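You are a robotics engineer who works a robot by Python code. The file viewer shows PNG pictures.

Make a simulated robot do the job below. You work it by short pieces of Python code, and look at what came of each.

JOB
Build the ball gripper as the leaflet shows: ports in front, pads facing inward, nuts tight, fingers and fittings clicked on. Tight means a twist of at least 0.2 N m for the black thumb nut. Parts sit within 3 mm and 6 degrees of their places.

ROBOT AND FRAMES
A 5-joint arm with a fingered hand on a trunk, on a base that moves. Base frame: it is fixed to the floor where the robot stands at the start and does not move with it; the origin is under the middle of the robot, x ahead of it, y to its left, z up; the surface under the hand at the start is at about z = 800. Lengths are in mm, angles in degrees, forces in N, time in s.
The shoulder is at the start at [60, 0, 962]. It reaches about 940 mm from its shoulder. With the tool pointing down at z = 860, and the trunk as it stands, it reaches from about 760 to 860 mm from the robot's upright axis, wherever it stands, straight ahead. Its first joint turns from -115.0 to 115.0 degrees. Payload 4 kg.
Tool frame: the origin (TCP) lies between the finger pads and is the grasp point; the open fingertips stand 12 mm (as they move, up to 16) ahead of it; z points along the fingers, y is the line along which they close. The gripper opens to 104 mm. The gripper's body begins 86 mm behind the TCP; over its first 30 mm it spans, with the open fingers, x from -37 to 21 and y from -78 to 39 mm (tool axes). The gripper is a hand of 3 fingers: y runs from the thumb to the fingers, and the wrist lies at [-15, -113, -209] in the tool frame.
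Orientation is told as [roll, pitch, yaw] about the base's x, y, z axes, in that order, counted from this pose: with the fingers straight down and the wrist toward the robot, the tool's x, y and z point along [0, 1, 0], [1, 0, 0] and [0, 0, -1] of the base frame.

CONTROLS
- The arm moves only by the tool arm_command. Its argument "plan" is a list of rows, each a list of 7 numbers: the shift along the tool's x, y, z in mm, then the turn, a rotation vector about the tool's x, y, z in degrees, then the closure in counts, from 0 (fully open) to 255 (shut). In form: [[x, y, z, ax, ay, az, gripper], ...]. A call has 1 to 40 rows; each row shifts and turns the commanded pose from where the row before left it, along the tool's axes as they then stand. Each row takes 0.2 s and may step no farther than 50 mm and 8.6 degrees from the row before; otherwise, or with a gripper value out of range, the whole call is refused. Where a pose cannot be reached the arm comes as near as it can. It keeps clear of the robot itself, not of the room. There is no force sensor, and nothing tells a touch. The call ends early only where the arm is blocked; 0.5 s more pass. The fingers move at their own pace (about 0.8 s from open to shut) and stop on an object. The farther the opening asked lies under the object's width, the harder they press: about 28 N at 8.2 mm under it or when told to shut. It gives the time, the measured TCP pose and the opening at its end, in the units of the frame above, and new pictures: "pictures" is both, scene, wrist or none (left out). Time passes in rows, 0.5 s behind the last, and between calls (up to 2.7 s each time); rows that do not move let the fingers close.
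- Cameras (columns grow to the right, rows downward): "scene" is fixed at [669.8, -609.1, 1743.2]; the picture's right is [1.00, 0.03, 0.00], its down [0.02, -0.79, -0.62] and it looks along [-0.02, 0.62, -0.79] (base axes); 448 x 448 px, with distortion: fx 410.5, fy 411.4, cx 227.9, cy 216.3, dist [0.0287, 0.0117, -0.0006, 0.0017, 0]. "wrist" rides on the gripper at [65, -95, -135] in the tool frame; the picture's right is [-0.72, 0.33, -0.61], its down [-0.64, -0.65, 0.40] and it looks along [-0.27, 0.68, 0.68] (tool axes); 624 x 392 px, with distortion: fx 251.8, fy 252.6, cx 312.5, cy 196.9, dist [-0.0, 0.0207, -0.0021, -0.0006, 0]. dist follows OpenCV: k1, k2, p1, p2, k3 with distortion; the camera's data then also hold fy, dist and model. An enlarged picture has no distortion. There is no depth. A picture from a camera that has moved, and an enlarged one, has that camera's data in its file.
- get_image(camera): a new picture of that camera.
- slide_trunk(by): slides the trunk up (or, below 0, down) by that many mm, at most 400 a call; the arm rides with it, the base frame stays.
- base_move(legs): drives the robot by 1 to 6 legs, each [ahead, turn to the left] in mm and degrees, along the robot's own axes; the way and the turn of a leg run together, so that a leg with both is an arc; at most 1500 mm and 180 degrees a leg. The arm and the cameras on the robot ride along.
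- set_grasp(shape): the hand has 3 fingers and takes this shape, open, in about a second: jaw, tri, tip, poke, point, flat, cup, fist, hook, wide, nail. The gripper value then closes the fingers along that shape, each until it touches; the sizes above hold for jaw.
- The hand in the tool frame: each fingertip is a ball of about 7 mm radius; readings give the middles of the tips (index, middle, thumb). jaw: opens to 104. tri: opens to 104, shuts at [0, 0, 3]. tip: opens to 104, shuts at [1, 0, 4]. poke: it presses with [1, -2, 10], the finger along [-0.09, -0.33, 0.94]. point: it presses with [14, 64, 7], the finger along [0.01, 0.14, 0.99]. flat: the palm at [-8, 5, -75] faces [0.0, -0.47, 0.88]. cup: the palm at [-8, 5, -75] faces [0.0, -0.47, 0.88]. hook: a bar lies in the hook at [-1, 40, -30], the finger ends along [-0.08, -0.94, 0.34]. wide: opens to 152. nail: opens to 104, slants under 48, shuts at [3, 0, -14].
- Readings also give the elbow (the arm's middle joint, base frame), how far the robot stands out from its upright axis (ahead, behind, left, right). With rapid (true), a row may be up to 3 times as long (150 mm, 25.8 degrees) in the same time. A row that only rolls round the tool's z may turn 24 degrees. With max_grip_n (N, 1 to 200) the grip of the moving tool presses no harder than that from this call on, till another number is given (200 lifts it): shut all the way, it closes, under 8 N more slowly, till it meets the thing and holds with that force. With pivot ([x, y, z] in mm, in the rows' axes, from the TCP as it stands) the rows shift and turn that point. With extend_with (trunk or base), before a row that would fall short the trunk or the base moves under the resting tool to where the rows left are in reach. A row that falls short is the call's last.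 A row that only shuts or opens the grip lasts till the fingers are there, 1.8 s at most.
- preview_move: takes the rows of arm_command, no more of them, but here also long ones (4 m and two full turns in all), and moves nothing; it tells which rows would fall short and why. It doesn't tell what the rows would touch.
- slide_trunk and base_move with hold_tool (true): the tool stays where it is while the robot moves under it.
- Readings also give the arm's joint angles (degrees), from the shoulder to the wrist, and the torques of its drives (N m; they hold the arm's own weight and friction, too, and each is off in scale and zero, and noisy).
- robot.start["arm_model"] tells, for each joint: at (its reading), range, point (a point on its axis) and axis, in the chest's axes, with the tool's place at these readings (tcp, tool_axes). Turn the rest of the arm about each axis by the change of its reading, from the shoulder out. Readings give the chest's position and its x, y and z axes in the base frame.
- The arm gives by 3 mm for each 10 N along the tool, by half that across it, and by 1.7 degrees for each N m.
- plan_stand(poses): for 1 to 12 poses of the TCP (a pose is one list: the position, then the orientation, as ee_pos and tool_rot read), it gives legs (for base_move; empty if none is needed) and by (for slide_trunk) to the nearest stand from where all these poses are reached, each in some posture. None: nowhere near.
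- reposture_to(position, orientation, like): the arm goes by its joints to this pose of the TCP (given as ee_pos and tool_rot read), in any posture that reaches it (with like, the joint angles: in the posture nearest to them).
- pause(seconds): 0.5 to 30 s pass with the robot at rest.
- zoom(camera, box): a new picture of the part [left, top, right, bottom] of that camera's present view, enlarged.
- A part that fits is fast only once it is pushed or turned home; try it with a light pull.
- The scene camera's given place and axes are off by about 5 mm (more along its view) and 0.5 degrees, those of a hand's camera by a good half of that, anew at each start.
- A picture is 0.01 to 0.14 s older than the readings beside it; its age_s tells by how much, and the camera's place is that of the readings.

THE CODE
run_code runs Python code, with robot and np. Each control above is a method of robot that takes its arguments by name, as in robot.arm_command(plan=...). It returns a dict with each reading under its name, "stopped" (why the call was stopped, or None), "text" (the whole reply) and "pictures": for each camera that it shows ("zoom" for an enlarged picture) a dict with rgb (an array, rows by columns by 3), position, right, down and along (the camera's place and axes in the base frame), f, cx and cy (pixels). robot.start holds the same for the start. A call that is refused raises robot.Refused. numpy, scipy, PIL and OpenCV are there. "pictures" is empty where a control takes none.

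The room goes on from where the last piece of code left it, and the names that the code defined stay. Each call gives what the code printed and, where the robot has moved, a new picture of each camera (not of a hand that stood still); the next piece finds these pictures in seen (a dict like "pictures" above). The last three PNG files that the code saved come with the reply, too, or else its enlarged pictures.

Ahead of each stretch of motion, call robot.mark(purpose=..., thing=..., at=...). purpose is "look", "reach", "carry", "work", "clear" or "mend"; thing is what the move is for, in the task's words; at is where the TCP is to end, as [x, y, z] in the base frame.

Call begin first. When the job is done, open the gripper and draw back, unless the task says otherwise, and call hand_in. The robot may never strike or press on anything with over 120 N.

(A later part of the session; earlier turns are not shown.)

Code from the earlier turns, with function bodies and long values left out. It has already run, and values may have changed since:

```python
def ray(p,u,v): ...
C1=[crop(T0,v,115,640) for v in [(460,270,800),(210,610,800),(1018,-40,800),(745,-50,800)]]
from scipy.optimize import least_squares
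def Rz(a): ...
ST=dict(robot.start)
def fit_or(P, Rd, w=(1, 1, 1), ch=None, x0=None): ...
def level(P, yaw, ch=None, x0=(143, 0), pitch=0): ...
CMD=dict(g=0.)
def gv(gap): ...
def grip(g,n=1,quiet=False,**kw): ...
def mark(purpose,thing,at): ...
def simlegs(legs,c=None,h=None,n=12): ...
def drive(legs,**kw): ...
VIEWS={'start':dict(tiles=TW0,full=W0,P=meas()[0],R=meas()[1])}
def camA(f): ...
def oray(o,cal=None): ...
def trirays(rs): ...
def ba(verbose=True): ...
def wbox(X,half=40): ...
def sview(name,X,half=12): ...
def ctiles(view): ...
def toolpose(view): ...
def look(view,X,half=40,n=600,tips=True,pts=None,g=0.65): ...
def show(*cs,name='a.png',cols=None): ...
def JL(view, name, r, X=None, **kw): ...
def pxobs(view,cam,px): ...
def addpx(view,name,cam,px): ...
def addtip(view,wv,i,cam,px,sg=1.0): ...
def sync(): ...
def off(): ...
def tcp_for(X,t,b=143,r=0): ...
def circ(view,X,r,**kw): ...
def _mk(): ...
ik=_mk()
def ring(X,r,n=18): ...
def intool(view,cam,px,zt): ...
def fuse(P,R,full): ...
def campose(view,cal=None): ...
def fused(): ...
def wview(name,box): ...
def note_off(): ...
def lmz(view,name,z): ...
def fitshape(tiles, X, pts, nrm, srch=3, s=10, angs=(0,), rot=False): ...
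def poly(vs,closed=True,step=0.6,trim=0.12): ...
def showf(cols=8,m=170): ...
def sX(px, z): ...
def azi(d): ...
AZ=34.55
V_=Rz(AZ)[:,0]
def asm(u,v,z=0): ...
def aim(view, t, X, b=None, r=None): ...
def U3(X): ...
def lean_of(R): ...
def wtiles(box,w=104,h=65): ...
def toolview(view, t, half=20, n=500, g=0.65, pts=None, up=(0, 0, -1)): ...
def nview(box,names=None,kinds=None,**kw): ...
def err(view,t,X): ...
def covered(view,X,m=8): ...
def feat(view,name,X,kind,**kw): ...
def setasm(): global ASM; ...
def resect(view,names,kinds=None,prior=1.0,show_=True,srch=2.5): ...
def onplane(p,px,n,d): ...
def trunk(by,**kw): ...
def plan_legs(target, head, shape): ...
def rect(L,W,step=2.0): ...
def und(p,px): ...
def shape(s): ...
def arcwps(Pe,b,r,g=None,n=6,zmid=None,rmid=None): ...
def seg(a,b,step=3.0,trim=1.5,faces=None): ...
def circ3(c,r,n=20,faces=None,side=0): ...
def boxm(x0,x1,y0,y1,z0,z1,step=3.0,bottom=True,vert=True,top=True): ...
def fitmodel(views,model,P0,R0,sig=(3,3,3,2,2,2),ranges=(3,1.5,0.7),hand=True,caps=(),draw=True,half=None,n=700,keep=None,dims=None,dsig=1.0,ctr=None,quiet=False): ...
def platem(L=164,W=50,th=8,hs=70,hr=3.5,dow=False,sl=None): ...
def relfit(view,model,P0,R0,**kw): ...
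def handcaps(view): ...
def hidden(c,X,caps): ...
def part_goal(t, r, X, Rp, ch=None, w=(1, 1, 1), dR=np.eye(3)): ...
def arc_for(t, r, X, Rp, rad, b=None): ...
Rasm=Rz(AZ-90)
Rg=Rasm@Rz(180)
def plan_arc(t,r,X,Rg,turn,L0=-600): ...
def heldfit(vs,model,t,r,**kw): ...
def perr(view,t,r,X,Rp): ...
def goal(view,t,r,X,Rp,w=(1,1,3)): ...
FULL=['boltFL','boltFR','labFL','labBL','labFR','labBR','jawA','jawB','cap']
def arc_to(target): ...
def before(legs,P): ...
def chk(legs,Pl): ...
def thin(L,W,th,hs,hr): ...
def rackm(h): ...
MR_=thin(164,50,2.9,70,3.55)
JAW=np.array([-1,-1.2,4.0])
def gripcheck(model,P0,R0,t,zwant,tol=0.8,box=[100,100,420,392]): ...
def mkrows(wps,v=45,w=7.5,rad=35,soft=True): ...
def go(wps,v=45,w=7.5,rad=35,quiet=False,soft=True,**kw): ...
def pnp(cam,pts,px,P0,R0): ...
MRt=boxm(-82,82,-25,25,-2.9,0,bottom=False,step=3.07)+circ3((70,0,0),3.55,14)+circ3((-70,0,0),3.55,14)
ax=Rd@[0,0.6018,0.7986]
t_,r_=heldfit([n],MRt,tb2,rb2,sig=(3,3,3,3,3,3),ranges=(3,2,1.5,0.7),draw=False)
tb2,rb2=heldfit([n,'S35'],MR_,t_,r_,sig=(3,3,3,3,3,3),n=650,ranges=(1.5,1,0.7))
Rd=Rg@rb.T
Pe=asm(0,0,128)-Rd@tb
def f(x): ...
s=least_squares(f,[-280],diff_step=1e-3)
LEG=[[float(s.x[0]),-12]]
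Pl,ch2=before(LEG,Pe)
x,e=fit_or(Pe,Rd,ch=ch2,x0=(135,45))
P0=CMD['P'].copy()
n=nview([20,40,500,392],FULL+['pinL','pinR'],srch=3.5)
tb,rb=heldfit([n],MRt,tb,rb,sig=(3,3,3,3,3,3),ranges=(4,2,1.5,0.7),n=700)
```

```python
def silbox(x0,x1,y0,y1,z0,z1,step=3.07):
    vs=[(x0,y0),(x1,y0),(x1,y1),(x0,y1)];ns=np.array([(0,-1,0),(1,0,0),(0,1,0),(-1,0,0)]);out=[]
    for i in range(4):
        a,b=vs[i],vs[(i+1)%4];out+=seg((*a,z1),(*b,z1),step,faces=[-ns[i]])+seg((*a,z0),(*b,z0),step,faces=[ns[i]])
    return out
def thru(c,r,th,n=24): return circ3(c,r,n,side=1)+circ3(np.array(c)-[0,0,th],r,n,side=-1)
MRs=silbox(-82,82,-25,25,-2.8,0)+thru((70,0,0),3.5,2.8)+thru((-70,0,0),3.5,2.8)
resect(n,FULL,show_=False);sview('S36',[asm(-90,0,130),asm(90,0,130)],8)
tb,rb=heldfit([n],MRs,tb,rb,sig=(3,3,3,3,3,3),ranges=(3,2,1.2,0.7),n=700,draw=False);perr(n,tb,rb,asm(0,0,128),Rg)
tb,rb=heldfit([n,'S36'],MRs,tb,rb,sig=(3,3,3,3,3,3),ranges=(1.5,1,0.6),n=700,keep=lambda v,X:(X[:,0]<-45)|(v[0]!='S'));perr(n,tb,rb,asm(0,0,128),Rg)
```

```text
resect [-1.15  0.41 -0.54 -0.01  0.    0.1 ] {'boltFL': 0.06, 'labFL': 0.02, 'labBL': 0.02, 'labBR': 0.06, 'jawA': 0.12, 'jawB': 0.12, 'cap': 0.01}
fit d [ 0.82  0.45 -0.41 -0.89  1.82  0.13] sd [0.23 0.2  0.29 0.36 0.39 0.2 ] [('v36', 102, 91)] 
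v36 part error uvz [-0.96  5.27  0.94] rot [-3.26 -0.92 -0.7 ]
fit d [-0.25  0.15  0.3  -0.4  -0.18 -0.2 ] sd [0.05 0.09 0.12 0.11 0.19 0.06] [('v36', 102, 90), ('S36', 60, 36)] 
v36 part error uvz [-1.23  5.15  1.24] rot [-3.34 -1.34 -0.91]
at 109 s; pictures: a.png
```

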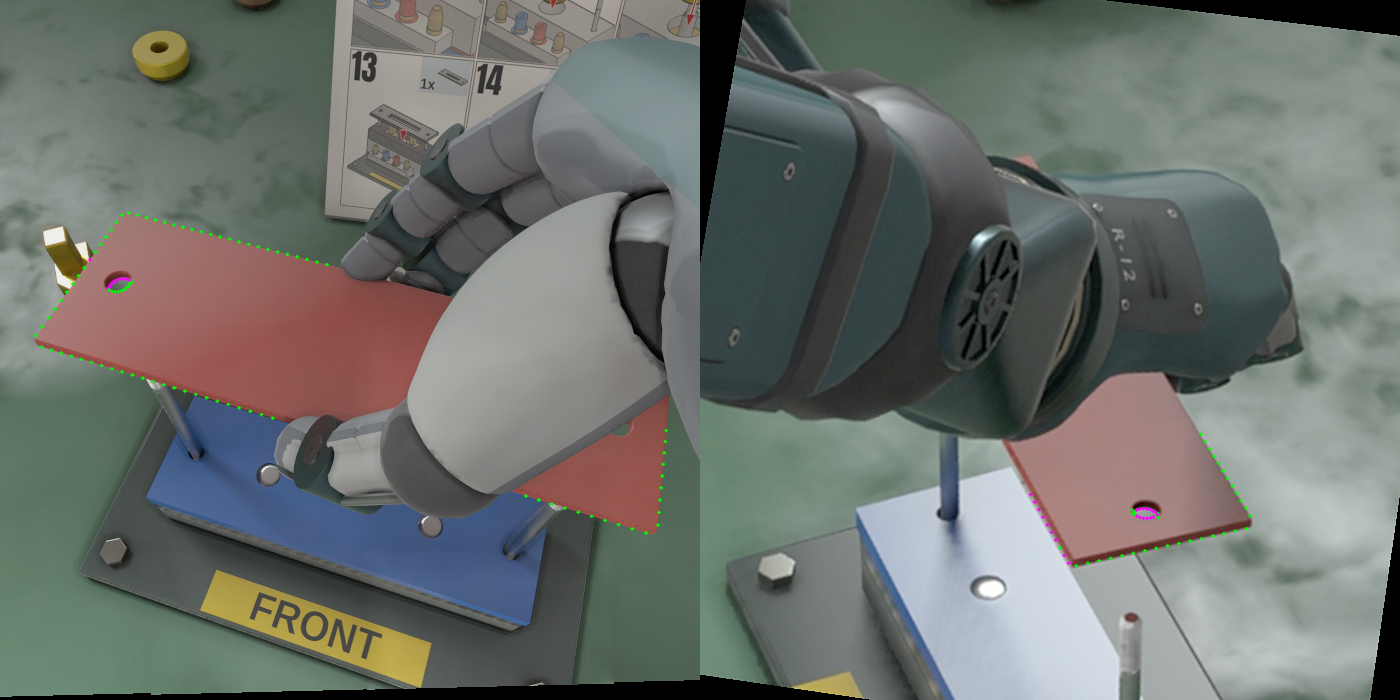

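```python
mf=lambda th,hr:silbox(-82,82,-25,25,-th,0)+thru((70,0,0),hr,th)+thru((-70,0,0),hr,th)
kp=lambda v,X:(X[:,0]<-45)|(v[0]!='S')
tb,rb=heldfit([n,'S36'],mf,tb,rb,dims=[2.0,3.5],sig=(3,3,3,3,3,3),ranges=(1.5,1,0.6),draw=False,keep=kp);perr(n,tb,rb,asm(0,0,128),Rg)
MRs=mf(2.0,3.55)
mark('carry','red gasket',asm(0,0,60))
Q,x=goal(n,tb,rb,asm(0,0,101),Rg,w=(1,1,3))
go([(Q+[0,0,10],*x),(Q,)],v=13,rad=8)
n=nview([20,40,500,392],FULL);sview('S37',[asm(-90,0,100),asm(90,0,100)],8)
tb,rb=heldfit([n,'S37'],MRs,tb,rb,sig=(3,3,3,3,3,3),ranges=(2.5,1.5,1,0.6),n=600,keep=kp);perr(n,tb,rb,asm(0,0,101),Rg)
```

```text
fit d [-0.02 -0.19 -0.1   0.4  -0.25  0.09] sd [0.05 0.11 0.11 0.15 0.17 0.05] [('v36', 102, 100), ('S36', 60, 54)] [2.17 3.6 ]
v36 part error uvz [-1.08  5.02  1.14] rot [-2.91 -1.16 -0.82]
goal [131.83  53.42] left over rot [-0.21  0.25  0.04]
t 110.6 P [466.  244.2 934.2] uv [ 63.15 522.3 ] P-cmd [ 0.37  2.17 -1.1 ] rot err [-0.11 -0.04 -0.02] gap 42.2 tips [[5.6, 30.5, 4.3], [-9.9, 26.0, 4.1], [-0.1, -27.0, 2.7]] stop None
resect [-0.56 -0.56  0.11  0.03 -0.01  0.01] {'boltFL': 0.02, 'labFL': 0.02, 'labBL': 0.06, 'labBR': 0.04, 'jawA': 0.04, 'jawB': 0.12, 'cap': 0.04}
fit d [ 0.45 -0.46 -0.52  0.42 -0.52  1.09] sd [0.04 0.09 0.1  0.1  0.16 0.05] [('v37', 101, 100), ('S37', 59, 51)] 
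v37 part error uvz [ 0.26 -0.08 -0.33] rot [0.54 0.2  1.12]
at 111 s; pictures: scene, wrist, a.png
```

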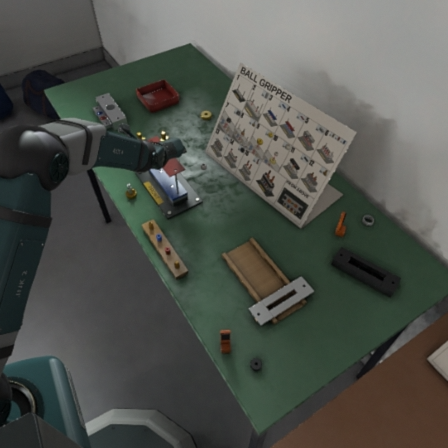

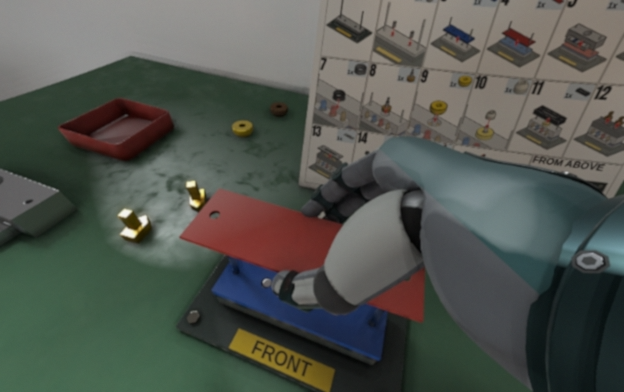

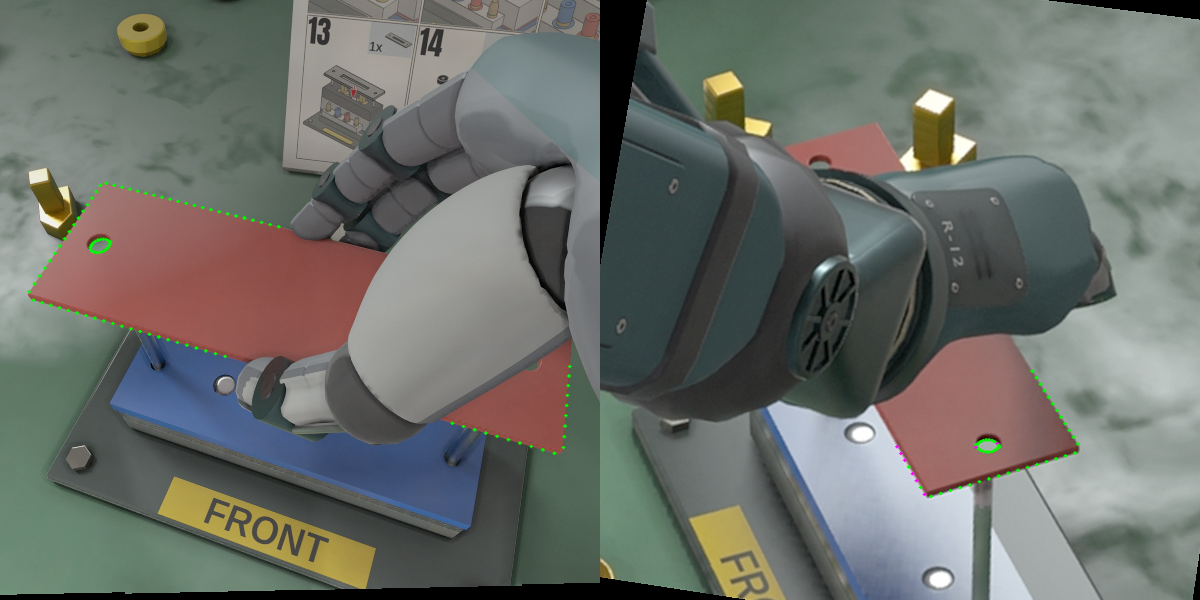

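```python
def holeerr(e,a):return max(np.hypot(e[0],e[1]+s*70*np.radians(a[2])) for s in(-1,1))
def both(model,t,r,X,Rp,box=[20,40,500,392],names=None,zs=(100,),keep=None,rg=(2,1.2,0.6),n_=550,sig=(2,2,2,2,2,2),**kw):
    n=nview(box,names or FULL);sn='S'+n[1:];sview(sn,[X+Rp@[s*90,0,dz] for s in(-1,1) for dz in(10,-20)],8)
    t,r=heldfit([n,sn],model,t,r,sig=sig,ranges=rg,n=n_,keep=keep,**kw);e,a=perr(n,t,r,X,Rp);return n,t,r,e,a
Q,x=goal(n,tb,rb,asm(0,0,97.5),Rg,w=(1,1,3));go([(Q,*x)],v=2.5)
n,tb,rb,e,a=both(MRs,tb,rb,asm(0,0,97.5),Rg,keep=kp);print(holeerr(e,a))
if holeerr(e,a)<1.2:
    Q,x=goal(n,tb,rb,asm(0,0,88),Rg,w=(1,1,3));go([(Q+[0,0,8.5],*x),(Q,)],v=3,rad=0.5)
    n,tb,rb,e,a=both(MRs,tb,rb,asm(0,0,88),Rg,keep=kp)
```

```text
goal [132.39  54.99] left over rot [-0.63  0.74  0.12]
t 111.4 P [464.9 242.5 932.2] uv [ 63.93 520.43] P-cmd [-0.61  0.21  0.06] rot err [ 0.19 -0.18  0.12] gap 42.2 tips [[5.6, 30.5, 4.3], [-9.9, 26.0, 4.1], [-0.1, -27.0, 2.7]] stop None
resect [-0.91  0.77 -0.65 -0.01 -0.01  0.02] {'boltFL': 0.04, 'labFL': 0.01, 'labBL': 0.03, 'labBR': 0.06, 'jawA': 0.09, 'jawB': 0.1, 'cap': 0.03}
fit d [-0.1   0.09  0.14 -0.12 -0.22 -0.09] sd [0.04 0.09 0.1  0.1  0.15 0.05] [('v38', 102, 102), ('S38', 58, 46)] 
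v38 part error uvz [-0.02  0.14  0.55] rot [-0.28  0.63  0.06]
0.21091729683673138
goal [132.58  55.06] left over rot [-0.46  0.54  0.08]
t 112.8 P [466.2 242.2 920.8] uv [ 64.91 521.33] P-cmd [ 0.79  0.01 -1.29] rot err [ 0.03 -0.14  0.18] gap 42.2 tips [[5.6, 30.5, 4.3], [-10.2, 25.0, 2.5], [-0.1, -27.0, 2.7]] stop None
resect [-0.76  1.27 -0.21 -0.01  0.02 -0.01] {'boltFL': 0.04, 'labFL': 0.0, 'labBL': 0.03, 'labBR': 0.05, 'jawA': 0.07, 'jawB': 0.1, 'cap': 0.05}
fit d [-0.12  0.09  0.1   0.17  0.49 -0.32] sd [0.05 0.09 0.11 0.1  0.16 0.05] [('v39', 102, 97), ('S39', 51, 42)] 
v39 part error uvz [ 0.04  0.23 -0.6 ] rot [-0.91  0.86 -0.39]
at 113 s; pictures: scene, wrist, a.png
```

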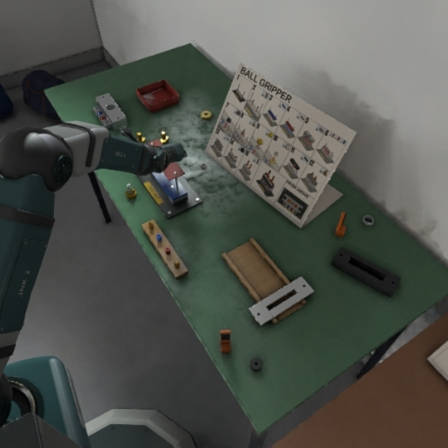

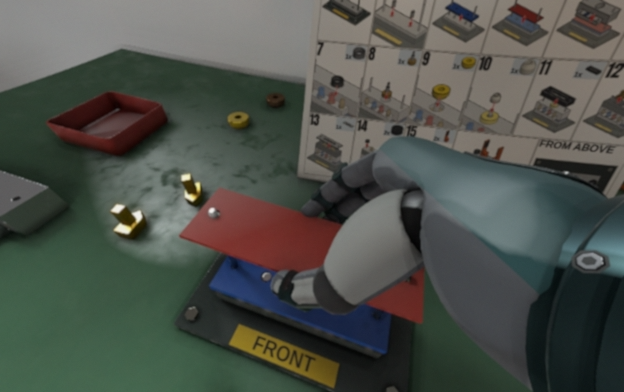

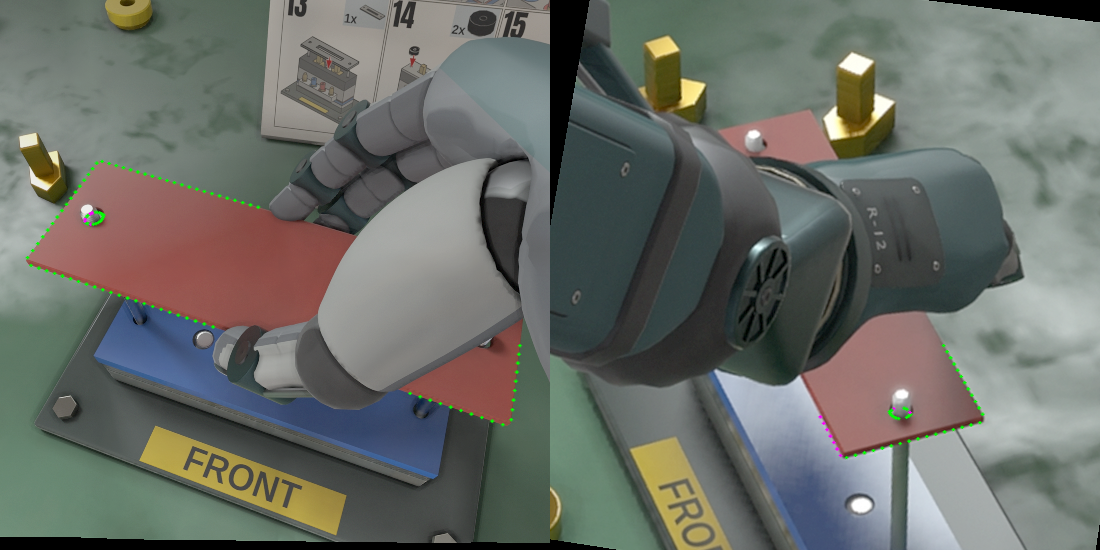

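```python
print(tb+rb@[-70,0,35])
go([(CMD['P']+[0,0,-28.5],)],v=10)
mark('clear','red gasket',CMD['P']+[0,0,80])
grip(gv(74),n=1)
n=nview([20,40,500,392],FULL);sview('S40',[asm(-90,0,60),asm(90,0,0)],8)
fitmodel([n,'S40'],silbox(-82,82,-25,25,-0.01,0),asm(0,0,10),Rg,sig=(1,1,2,.3,.3,.5),ranges=(1.5,0.7),n=550,keep=kp);
```

```text
[-34.33  -0.26 -70.18]
t 114.1 P [463.4 242.1 893.7] uv [ 63.4  518.97] P-cmd [-2.01 -0.09  0.11] rot err [ 0.12 -0.08  0.17] gap 41.6 tips [[5.6, 30.5, 4.3], [-9.4, 23.0, 2.4], [0.4, -28.1, 3.2]] stop None
t 115.2 P [463.3 242.2 893.4] uv [ 63.27 518.95] P-cmd [-2.11  0.01 -0.19] rot err [-0.02 -0.05  0.08] gap 74.8 tips [[6.3, 43.6, 4.2], [-10.6, 44.2, 4.1], [-0.6, -44.6, 3.5]] stop None
resect [ 0.62  0.56  0.29  0.05 -0.05  0.03] {'boltFL': 0.02, 'labFL': 0.02, 'labBL': 0.03, 'labFR': 0.03, 'labBR': 0.02, 'jawA': 0.05, 'jawB': 0.09, 'cap': 0.03}
fit d [ 0.09 -0.12  0.51  0.15 -0.41 -0.29] sd [0.07 0.09 0.13 0.13 0.18 0.07] [('v40', 88, 57), ('S40', 40, 36)]
at 115 s; pictures: scene, wrist, a.png
```

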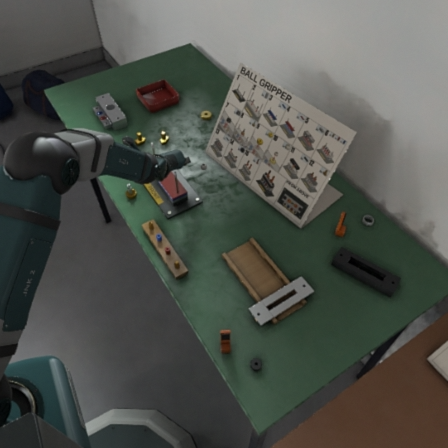

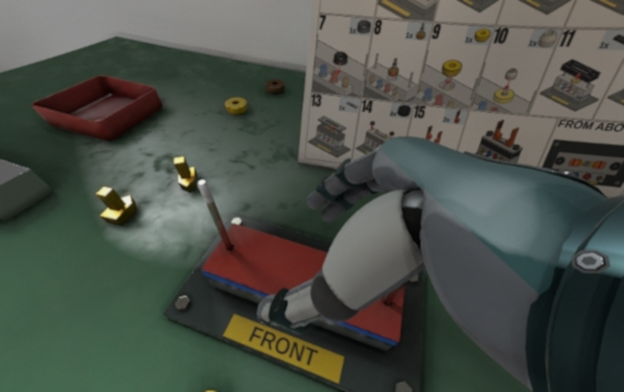

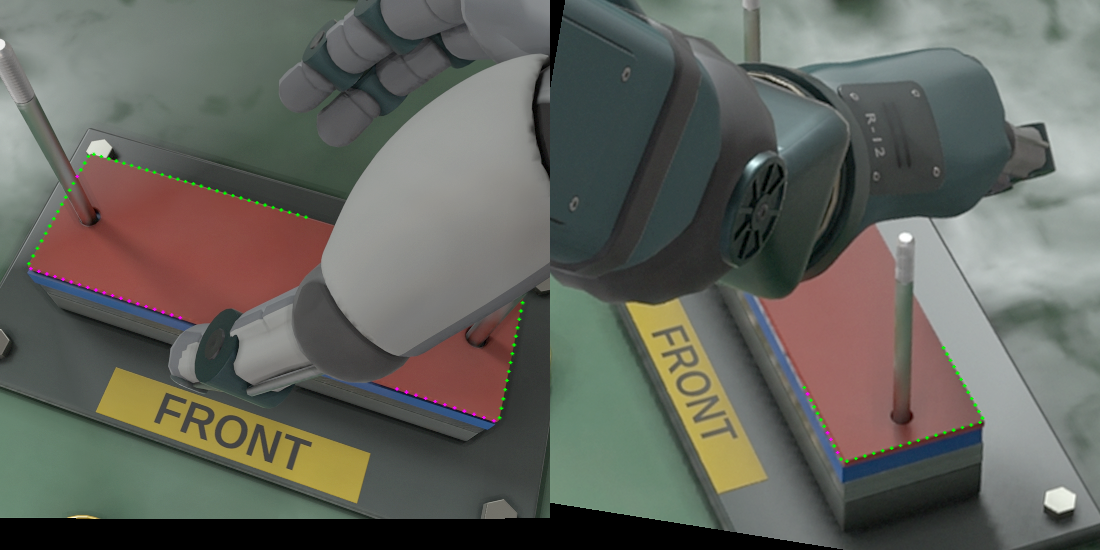

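```python
def sXc(cam,px,z):
    d=ray(cam,*px);c,A=campose('S');d=A@VIEWS['S']['A'].T@d;return c+d*(z-c[2])/d[2]
cb=C1[1]
Xc=sXc(cb,(447,513-0)if 0 else (307,513),801.5)
d=sXc(cb,(300,432),801.5);c,A=campose('S');h_=(Xc-c)[:2];t=(h_@h_)/((d-c)[:2]@h_);print('corner',U3(Xc),'top z',(c+t*(d-c))[2])
zt=(c+t*(d-c))[2]
hl,hr=sXc(cb,(283,173),zt),sXc(cb,(369,400),zt);print(U3(hl),U3(hr),np.linalg.norm(hl-hr),azi(hr-hl)-AZ+90)
def bodym(H=36,zl=16,ll=60,wl=25,br=16.7,pr=4.5,py=38,zb=0):
    m=boxm(-82,82,-25,25,-H,0,step=3.07)+circ3((70,0,0),3.55,14)+circ3((-70,0,0),3.55,14)+circ3((0,0,0),br,36)
    m=[e for e in m if not(abs(e[0][1]+25)<1e-3 and e[0][2]<-H+0.01 and abs(e[0][0])<75)]
    m+=seg((-ll,-25-wl,-zl),(ll,-25-wl,-zl),3.07)+seg((-ll,-25-wl,-zl),(-ll,-25,-zl),3.07)+seg((ll,-25-wl,-zl),(ll,-25,-zl),3.07)+seg((-ll,-25-wl,-H+zb),(ll,-25-wl,-H+zb),3.07,faces=[(0,-1,0)])+seg((ll,-25-wl,-H+zb),(ll,-25,-H+zb),3.07,faces=[(1,0,0)])+seg((-ll,-25-wl,-H+zb),(-ll,-25,-H+zb),3.07,faces=[(-1,0,0)])
    for x in(-48,-16,16,48):m+=circ3((x,-py,-zl),pr,16)
    for x in(-16,16):m+=circ3((x,-py,-zl),10.5,24)
    return m
Pbd=(hl+hr)/2;Rbd=Rz(azi(hr-hl))
for z_ in (815,820,825):print(z_,[ (Rbd.T@(sXc(cb,p,z_)-Pbd)).round(1).tolist() for p in((191,268),(209,318),(227,371),(245,426),(218,452),(154,254))])
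a=look('S',Pbd-[0,0,15],100,800,tips=False);show(a)
```

```text
corner [-273.92  492.29  801.5 ] top z 835.676503211176
[-425.34  520.34  835.68] [-286.29  516.58  835.68] 139.0980001914444 -1.548796613956739
815 [[-47.0, -38.3, -20.7], [-15.8, -37.9, -20.7], [16.2, -37.9, -20.7], [48.3, -38.1, -20.7], [60.6, -50.0, -20.7], [-58.3, -49.6, -20.7]]
820 [[-40.1, -39.6, -15.7], [-9.0, -39.2, -15.7], [22.9, -39.2, -15.7], [54.8, -39.4, -15.7], [67.0, -51.2, -15.7], [-51.3, -50.8, -15.7]]
825 [[-33.1, -40.9, -10.7], [-2.2, -40.5, -10.7], [29.5, -40.5, -10.7], [61.2, -40.7, -10.7], [73.4, -52.4, -10.7], [-44.2, -52.1, -10.7]]
at 115 s; pictures: a.png
```

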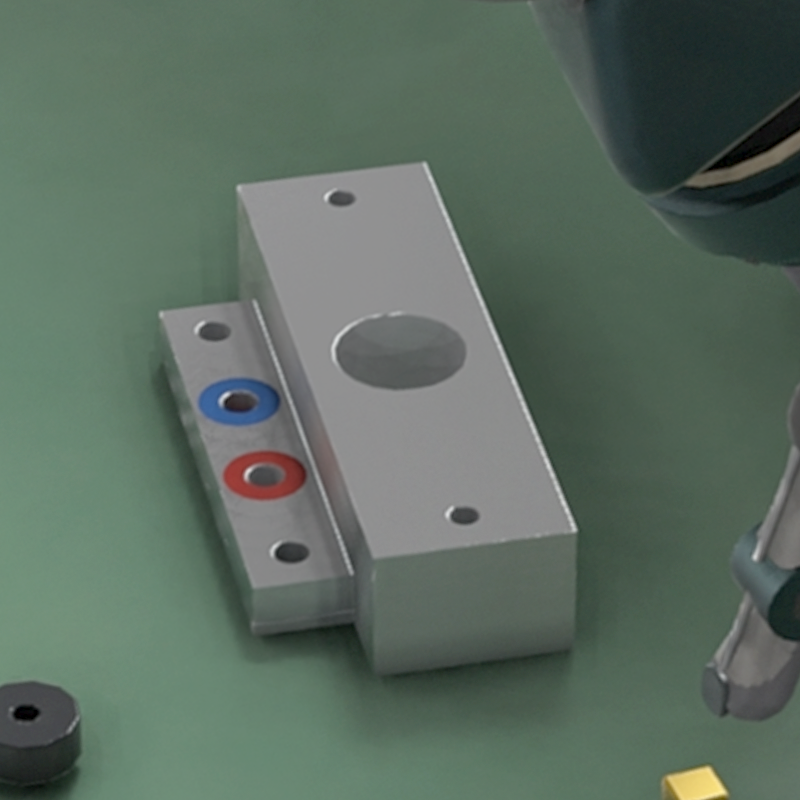

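```python
Pbd,Rbd=fitmodel(['S'],bodym,Pbd,Rbd,dims=[34.2,21,60,25,16.7,4.5,38,0],sig=(2,2,0.3,.05,.05,1),dsig=0.7,ranges=(2,1,0.6),draw=False);print(U3(Pbd),azi(Rbd[:,0])-AZ+90)
LEG=arc_to((-232,-10));Pl,ch2=before(LEG,Pbd+[0,0,135]);br=level(Pbd,azi(Rbd[:,1]),ch2);print(LEG,br,U3(Pl),ik(Pbd,*br,ch2)[0]);chk(LEG,Pl)
mark('reach','body',Pbd-[0,0,6])
P0=CMD['P'].copy()
go([(P0*[1,1,0]+[0,0,975],)]+[((P0*0.6+Pl*0.4)*[1,1,0]+[0,0,985]+15*V_,(CMD['b']+br[0])/2,(CMD['r']+br[1])/2),(Pl,*br,gv(68))],v=45,rad=30,soft=False)
drive(LEG)
n=nview([60,100,440,392])
Pbd,Rbd=fitmodel([n,'S'],bodym,Pbd,Rbd,dims=[34.2,21,60,25,16.7,4.5,38,0],sig=(3,3,3,.1,.1,1),dsig=0.7,ranges=(3,1.5,0.6),n=650);print(U3(Pbd),azi(Rbd[:,0])-AZ+90)
```

```text
fit d [ 0.32 -0.27  0.06 -0.03 -0.04 -0.02] sd [0.15 0.37 0.28 0.04 0.04 0.03] [('S', 462, 425)] [35.33 20.97 60.09 25.04 16.24  4.09 37.93 -0.02]
[-355.41  518.57  835.74] -1.56502753471554
[[846.7815206573765, 9.500658314795253]] [142.75   7.84] [579.34 530.15 970.74] [ 89.96  41.89 116.36 -15.5    7.84]
max v chest 161.0 column 156.0
hand [(268, 544), (-44, 540), (-355, 519)]
end [-232.  -10.] heading 94.6 shoulder [-291.8   -14.86]
t 118.8 P [ 765.2 -176.1  969.6] uv [579.01 530.37] P-cmd [ 0.    0.4  -1.14] rot err [ 0.04 -0.2   0.22] gap 68.7 tips [[5.5, 41.0, 3.5], [-11.0, 40.8, 4.1], [-0.1, -41.6, 2.8]] stop None
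base [-210.66  -12.18] 1132.5 heading 94.85
t 123.5 P [234.5 570.6 970.3] uv [-336.97  516.74] P-cmd [0. 0. 0.] rot err [-0.06  0.02 -0.03] gap 68.7 tips [[5.5, 41.0, 3.5], [-11.0, 40.8, 4.1], [-0.1, -41.6, 2.8]] stop None
fit d [ 0.23 -0.26  0.29 -0.04 -0.04 -0.02] sd [0.03 0.05 0.06 0.05 0.07 0.03] [('v41', 399, 244), ('S', 462, 294)] [35.4  20.96 60.19 24.69 16.31  4.35 37.57 -0.04]
[-355.07  518.62  836.03] -1.5874510198617173
at 124 s; pictures: scene, wrist, a.png
```

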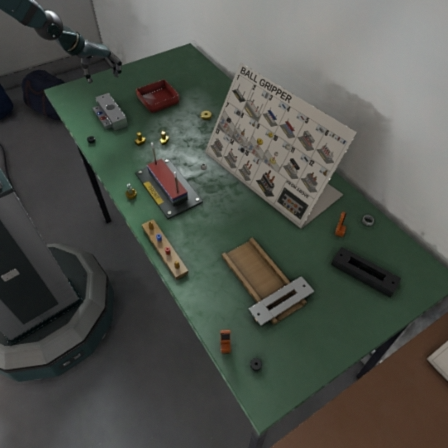

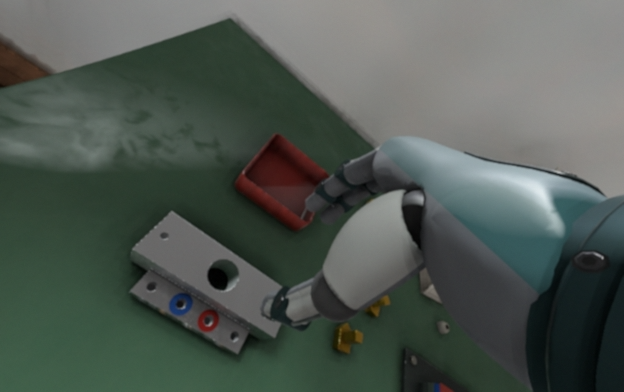

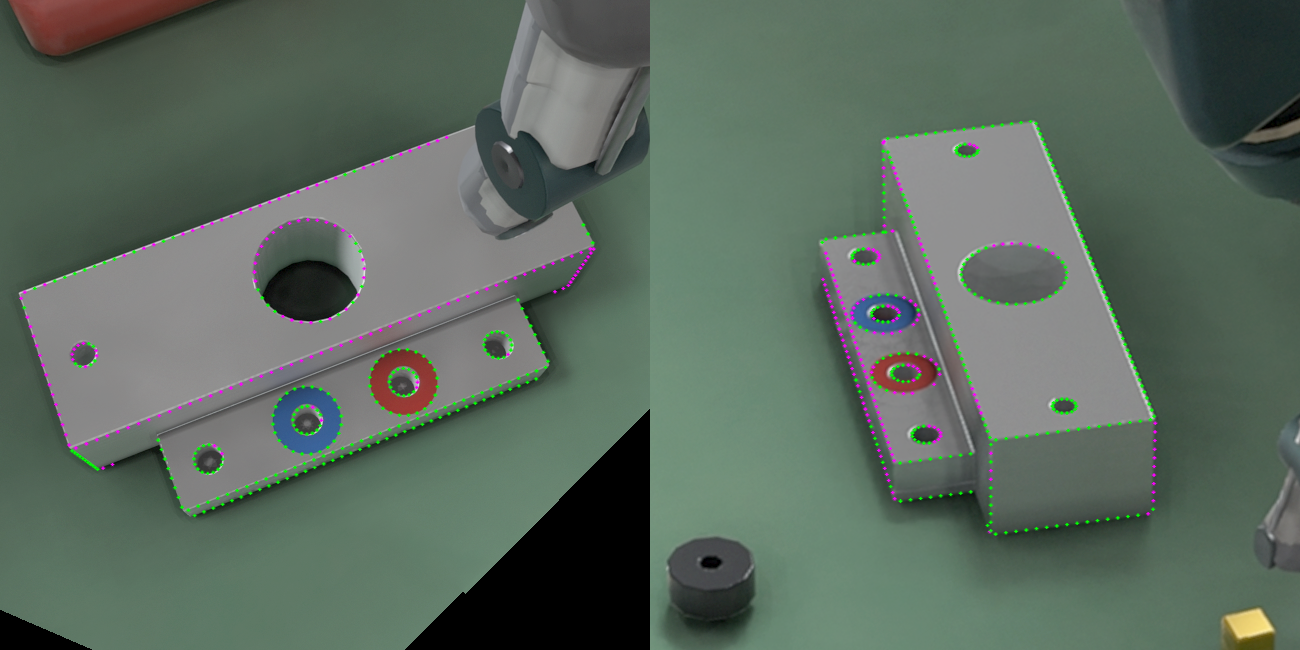

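```python
MBD=bodym(35,21,60,25,16.45,4.4,38,0)
Xg=Pbd+[0,0,-9];br=level(Xg,azi(Rbd[:,1]))
Q=aim(n,JAW,Xg,*br);mark('reach','body',Q)
go([(Q+[0,0,50],*br,gv(64)),(Q,)],v=35,rad=25)
n,tb,rb,gp=gripcheck(MBD,Pbd,Rbd,JAW,-9,tol=1.8)
grip(gv(53),quiet=True,max_grip_n=28);grip(255)
n=nview([100,100,440,392]);tb,rb=relfit(n,MBD,Pbd,Rbd,sig=(2,2,2,2,2,2),n=600);print('grip point',rb.T@(JAW-tb),'y axis',rb.T@[0,1,0]);print(ST['joint torques'])
```

```text
t 125.6 P [226.7 584.9 829.1] uv [-353.17  518.43] P-cmd [ 0.38 -2.59 -2.36] rot err [-0.17  0.01  0.1 ] gap 63.5 tips [[5.8, 39.5, 3.7], [-11.0, 38.7, 4.3], [0.0, -38.8, 3.8]] stop None
fit d [ 0.53 -0.36  1.26 -0.04 -0.01  0.  ] sd [0.05 0.05 0.08 0.07 0.07 0.04] [('v42', 339, 317)] 
grip point [  1.18  -1.35 -11.33] y axis [-0.  1. -0.]
t 126.1 P [226.5 586.7 833.5] uv [-354.77  519.28] P-cmd [-0.95 -1.53 -0.28] rot err [-0.17  0.01  0.09] gap 63.5 tips [[5.8, 39.5, 3.7], [-11.0, 38.7, 4.3], [0.0, -38.8, 3.8]] stop None
fit d [-0.74 -0.35  1.08 -0.01  0.02  0.02] sd [0.04 0.04 0.08 0.07 0.07 0.04] [('v43', 342, 323)] 
grip point [ 1.2   0.11 -8.22] y axis [-0.  1. -0.]
t 128.3 P [226.3 586.9 833.5] uv [-355.05  519.23] P-cmd [-1.15 -1.33 -0.28] rot err [-0.17  0.01  0.09] gap 40.9 tips [[5.7, 29.2, 3.4], [-10.9, 29.3, 4.4], [-0.6, -29.5, 2.4]] stop None
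fit d [-0.65 -0.4   1.04 -0.01  0.07 -0.  ] sd [0.05 0.05 0.08 0.09 0.1  0.05] [('v44', 352, 330)] 
grip point [ 0.85  0.07 -8.17] y axis [-0.  1. -0.]
[0.37, -16.75, -0.14, -4.49, 0.02, -0.56, 0.02]
at 128 s; pictures: scene, wrist, a.png
```

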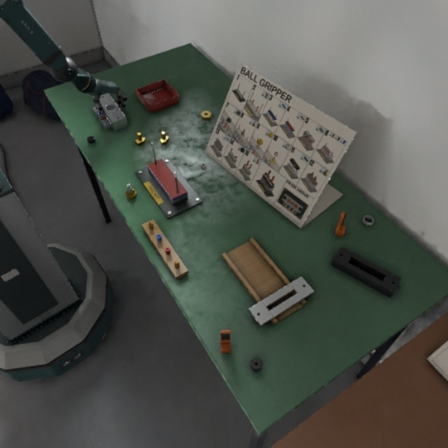

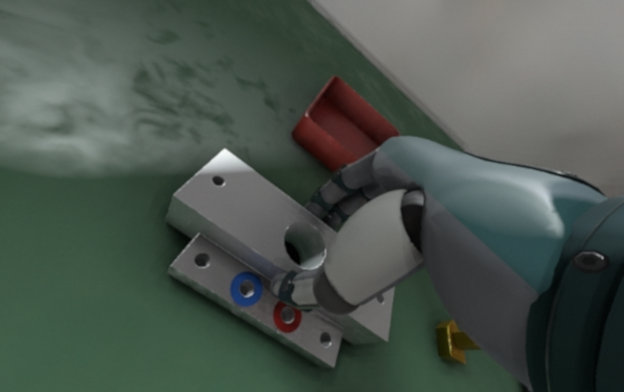

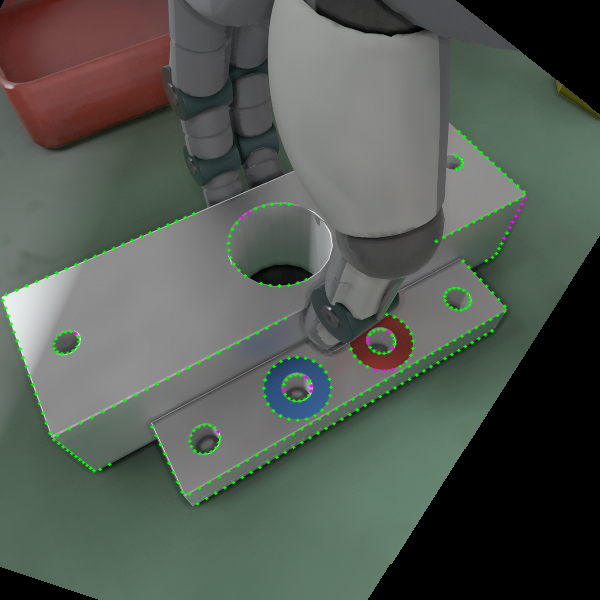

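```python
mark('carry','body',asm(0,0,37))
go([(CMD['P']+[0,0,155],)],v=35)
n=nview([100,100,440,392]);tb,rb=heldfit([n],MBD,tb,rb,sig=(2,2,2,2,2,2),draw=False);print(ST['joint torques'])
Pt,Rt=toolpose(n);print('tilt',Rasm.T@(Rt@rb)[:,2])
x,e=fit_or(CMD['P'],Rz(azi((Rt@rb)[:,0]))@rb.T,w=(1,1,0.01));print(x,CMD['b'],CMD['r'])
b0,r0=CMD['b'],CMD['r'];CMD['b'],CMD['r']=x
LEG,Pl=plan_arc(tb,rb,asm(0,0,154),Rasm,-1.0,L0=-400);CMD['b'],CMD['r']=b0,r0
```

```text
t 130.2 P [227.8 585.2 987.4] uv [-352.8  519.5] P-cmd [ 0.35 -3.03 -1.38] rot err [-0.25 -0.04  0.08] gap 38.2 tips [[5.8, 28.1, 4.5], [-10.9, 29.3, 4.4], [-0.6, -29.5, 2.4]] stop None
fit d [-0.52  0.01 -0.97 -0.08 -0.61  0.2 ] sd [0.05 0.05 0.08 0.09 0.1  0.05] [('v45', 354, 331)] 
[0.27, -17.86, 0.3, -9.34, 0.05, -1.46, 0.09]
tilt [-0.01 -0.01  1.  ]
[143.02  11.17] 142.5477985516906 10.438847639746852
[[-435.28368060341614, -1.0]] [ 85.01  18.63 121.65   2.74  11.17] lift to [-379.64  487.45  986.12]
max v chest 185.0 column 180.0
hand [(-232, 500), (-85, 512), (63, 523)]
end [223.57  21.28] heading 93.8 shoulder [163.7   17.25]
at 130 s; pictures: scene, wrist, a.png
```

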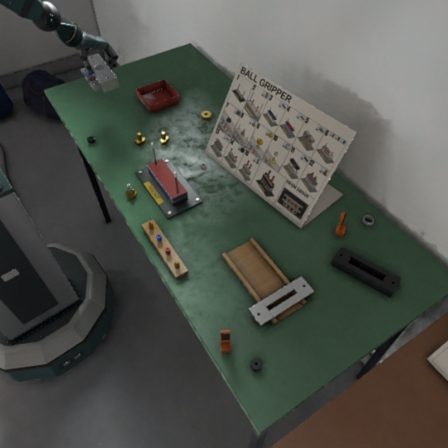

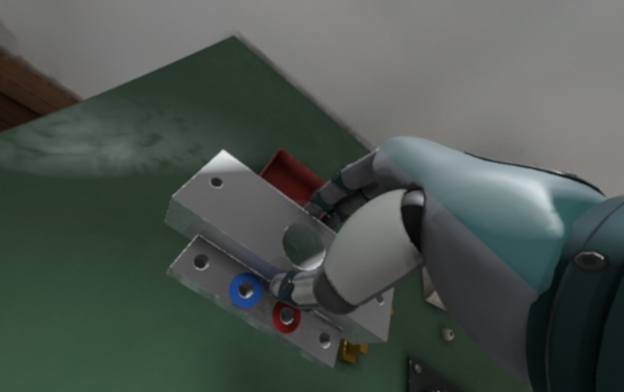

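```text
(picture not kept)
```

```python
CMD['b'],CMD['r']=x
LEG,Pl=plan_arc(tb,rb,asm(0,0,154),Rasm,1.5,L0=-400);CMD['b'],CMD['r']=b0,r0
drive([[LEG[0][0]*1.02,LEG[0][1]]])
FULL=['boltFL','boltFR','labFL','labBL','labFR','labBR','jawA','jawB','cap']
n=nview([10,40,480,392],FULL,srch=3.5)
tb,rb=heldfit([n],MBD,tb,rb,sig=(2,2,2,2,2,2),n=600);perr(n,tb,rb,asm(0,0,154),Rasm)
Q,x=goal(n,tb,rb,asm(0,0,132),Rasm)
```

```text
[[-434.8208867751618, 1.5]] [ 87.51  17.75 123.01   2.25  11.17] lift to [-356.67  484.91  986.12]
max v chest 203.0 column 199.0
hand [(-217, 496), (-77, 509), (63, 523)]
end [222.28  30.69] heading 96.3 shoulder [162.65  24.06]
base [240.3   31.95] 1132.0 heading 95.87
t 133.2 P [510.1 245.8 987.3] uv [ 86.84 559.53] P-cmd [0. 0. 0.] rot err [-0.08  0.15 -0.06] gap 38.4 tips [[5.9, 29.0, 4.4], [-10.9, 29.3, 4.4], [-0.6, -29.5, 2.4]] stop None
resect [-0.24  0.31  0.15  0.05 -0.01  0.06] {'boltFL': 0.06, 'labFL': 0.02, 'labBL': 0.03, 'labBR': 0.05, 'jawB': 0.14, 'cap': 0.04}
fit d [-0.03  0.09 -0.06 -0.17 -0.04 -0.13] sd [0.05 0.05 0.08 0.09 0.11 0.05] [('v46', 354, 342)] 
v46 part error uvz [22.65 36.89  1.04] rot [ 0.37 -0.68 -0.47]
goal [142.89  13.26] left over rot [-0.22  1.1   0.09]
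at 133 s; pictures: scene, wrist, a.png
```

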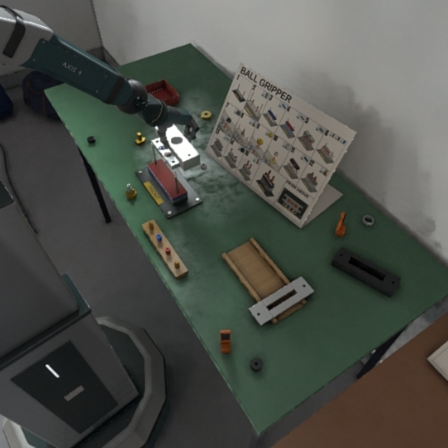

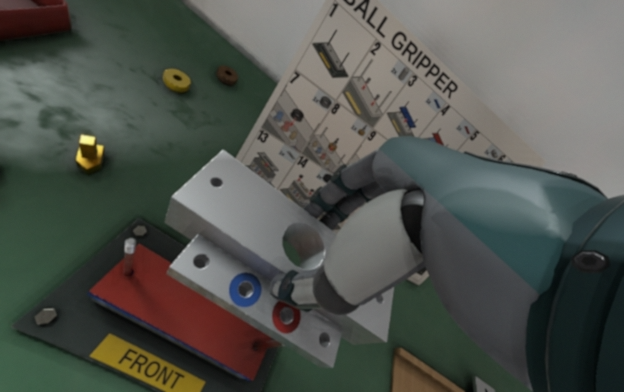

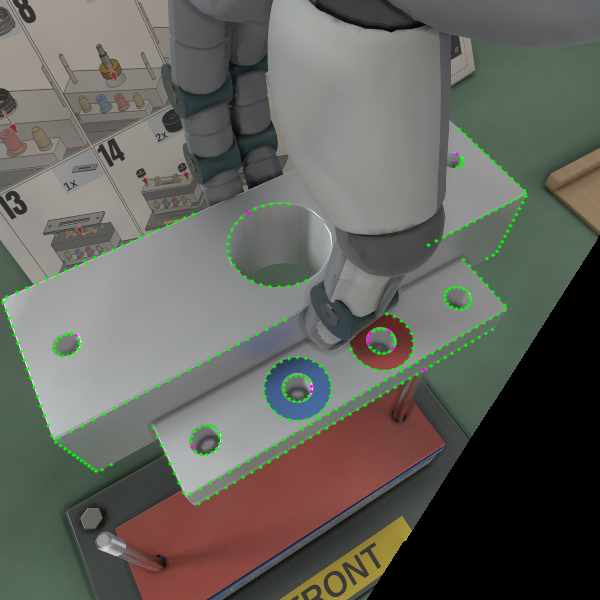

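```python
def low(t,r,h):return t+r@[0,0,-h]
Q,x=goal(n,low(tb,rb,35),rb,asm(0,0,98),Rasm)
go([(Q+[0,0,10],*x),(Q,)],v=16,rad=10)
def step_in(n,model,t,r,H,Rp,z,w=(1,1,3),v=2.5,pre=None,**kw):
    Q,x=goal(n,low(t,r,H),r,asm(0,0,z),Rp,w);go(([(Q+[0,0,pre],*x)] if pre else [])+[(Q,*x)],v=v,rad=0.5)
    return look_in(model,t,r,H,Rp,z,**kw)
def look_in(model,t,r,H,Rp,z,**kw):
    n,t,r,e,a=both(model,t,r,asm(0,0,z+H),Rp,box=[10,40,460,392],**kw);e,a=perr(n,low(t,r,H),r,asm(0,0,z),Rp);print('hole error',holeerr(e,a));return n,t,r,e,a
n,tb,rb,e,a=look_in(MBD,tb,rb,35,Rasm,98)
if holeerr(e,a)>0.7:n,tb,rb,e,a=step_in(n,MBD,tb,rb,35,Rasm,95.5)
```

```text
goal [142.89  13.26] left over rot [-0.22  1.1   0.09]
t 134.9 P [466.6 243.4 965. ] uv [ 64.15 522.34] P-cmd [-0.68  0.27 -0.22] rot err [ 0.04  0.   -0.36] gap 38.4 tips [[5.9, 29.0, 4.4], [-10.9, 29.3, 4.4], [-0.6, -29.5, 2.4]] stop None
resect [ 0.3  -0.27 -0.5  -0.03 -0.04  0.06] {'boltFL': 0.02, 'boltFR': 0.05, 'labFL': 0.05, 'labBL': 0.05, 'labFR': 0.03, 'labBR': 0.01, 'jawA': 0.08, 'jawB': 0.26, 'cap': 0.02}
fit d [ 0.05  0.03 -0.08 -0.06 -0.03  0.02] sd [0.03 0.04 0.06 0.07 0.07 0.03] [('v47', 354, 338), ('S47', 347, 212)] 
v47 part error uvz [ 1.04 -0.24 -0.63] rot [-0.08  1.03 -0.29]
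v47 part error uvz [ 0.41 -0.29 -0.62] rot [-0.08  1.03 -0.29]
hole error 0.7636724066149652
goal [143.    12.95] left over rot [-0.16  0.83  0.07]
t 135.5 P [467.3 243.5 962.5] uv [ 64.46 522.98] P-cmd [ 0.05 -0.26 -0.84] rot err [-0.2  -0.    0.09] gap 38.4 tips [[5.9, 29.0, 4.4], [-10.9, 29.3, 4.4], [-0.6, -29.5, 2.4]] stop None
resect [-0.15  0.15 -0.16 -0.03 -0.01  0.  ] {'boltFL': 0.04, 'boltFR': 0.06, 'labFL': 0.05, 'labBL': 0.04, 'labFR': 0.03, 'labBR': 0.01, 'jawA': 0.09, 'jawB': 0.26, 'cap': 0.04}
fit d [-0.08  0.04  0.13  0.07  0.08 -0.04] sd [0.03 0.04 0.06 0.08 0.08 0.04] [('v48', 354, 342), ('S48', 351, 239)] 
v48 part error uvz [ 0.66 -0.42 -0.39] rot [-0.37  0.75  0.21]
v48 part error uvz [ 0.2  -0.65 -0.38] rot [-0.37  0.75  0.21]
hole error 0.9298231917184154
at 135 s; pictures: scene, wrist, a.png
```

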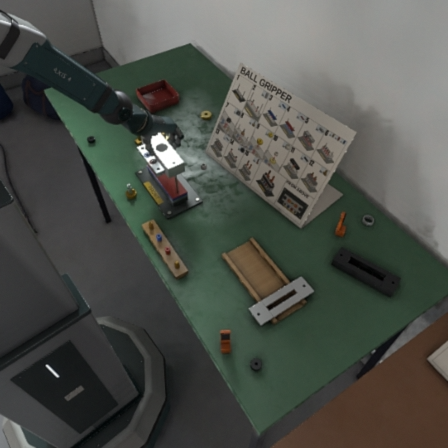

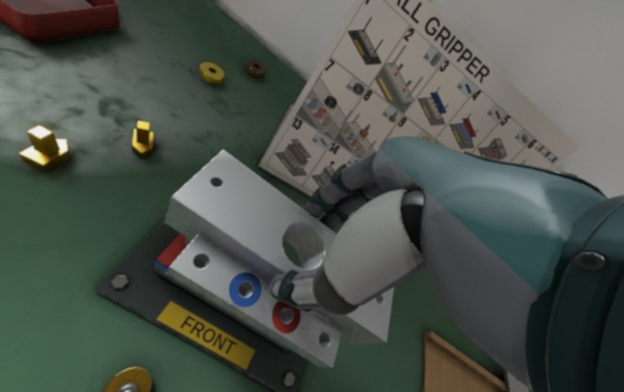

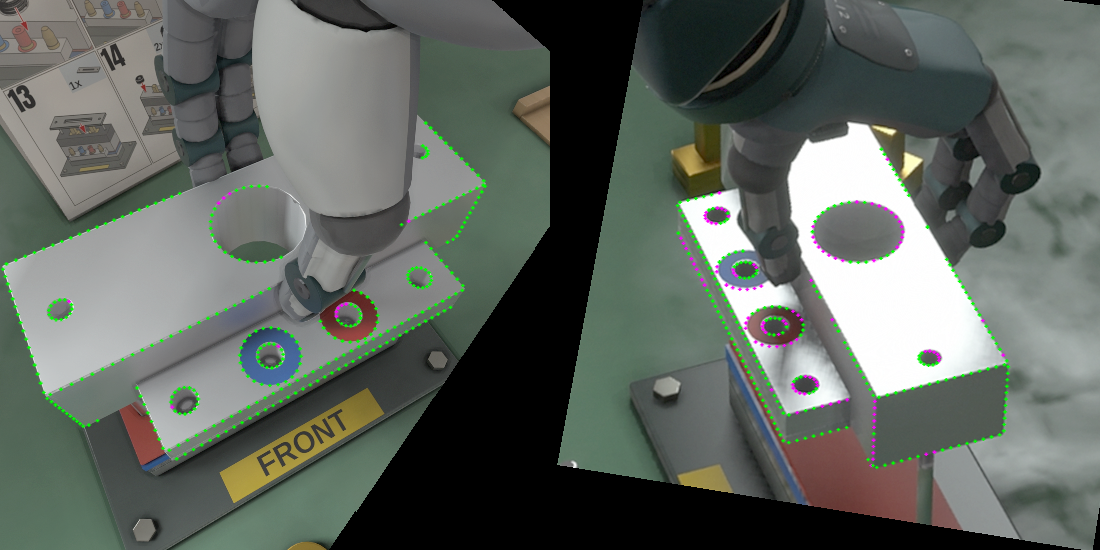

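```python
Q,x=goal(n,low(tb,rb,35),rb,asm(0,-0.2,85),Rasm,(1,1,2));go([(Q,*x)],v=3)
t0=tb.copy()
n,tb,rb,e,a=look_in(MBD,tb,rb,35,Rasm,85)
if abs(e[2])<1.8 and np.linalg.norm(tb-t0)<1.2:
    Q,x=goal(n,low(tb,rb,17),rb,asm(0,-0.2,10.3+18),Rasm,(1,1,1));go([(Q+[0,0,8],*x)],v=14,quiet=True);go([(Q,)],v=4)
    n,tb,rb,e,a=look_in(MBD,tb,rb,35,Rasm,10.3,names=['boltFL','boltFR','labFL','labFR','jawA','jawB','cap','studL']);print(ST['joint torques'])
```

```text
goal [142.78  13.15] left over rot [-0.17  0.9   0.16]
t 136.8 P [468.2 244.8 952. ] uv [ 63.9  524.46] P-cmd [ 0.73  0.76 -1.23] rot err [-0.1  -0.06  0.04] gap 38.4 tips [[5.9, 29.0, 4.4], [-10.9, 29.3, 4.4], [-0.6, -29.5, 2.4]] stop None
resect [-0.81  0.07  0.49 -0.01  0.02  0.02] {'boltFL': 0.03, 'boltFR': 0.07, 'labFL': 0.07, 'labBL': 0.05, 'labFR': 2.95, 'labBR': 0.01, 'jawA': 0.06, 'jawB': 0.27, 'cap': 0.04}
fit d [-0.02  0.02 -0.04 -0.17 -0.06 -0.02] sd [0.03 0.04 0.06 0.07 0.08 0.03] [('v49', 354, 337), ('S49', 350, 236)] 
v49 part error uvz [-0.4   0.44  0.73] rot [-0.07  0.8   0.09]
v49 part error uvz [-0.89  0.4   0.73] rot [-0.07  0.8   0.09]
hole error 1.0228142312962842
goal [142.85  12.86] left over rot [-0.12  0.61  0.44]
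t 140.1 P [466.7 244.  878.5] uv [ 63.71 522.77] P-cmd [-0.6   0.78  0.69] rot err [-0.   -0.05 -0.15] gap 38.4 tips [[5.9, 29.0, 4.4], [-10.9, 29.3, 4.4], [-0.6, -29.5, 2.4]] stop None
resect [-0.18 -0.28  0.86 -0.02 -0.02  0.08] {'boltFL': 0.18, 'labFL': 0.12, 'labFR': 0.07, 'jawB': 0.05, 'studL': 0.14}
fit d [-0.04  0.19 -0.46 -0.67 -0.45 -0.15] sd [0.03 0.04 0.07 0.07 0.07 0.03] [('v50', 353, 339), ('S50', 348, 211)] 
v50 part error uvz [ 0.44 -0.51  1.07] rot [-0.05 -0.11 -0.06]
v50 part error uvz [ 0.51 -0.53  1.07] rot [-0.05 -0.11 -0.06]
hole error 0.7984210008487538
[1.17, -18.36, 0.1, -6.17, 0.06, -1.26, 0.06]
at 140 s; pictures: scene, wrist, a.png
```

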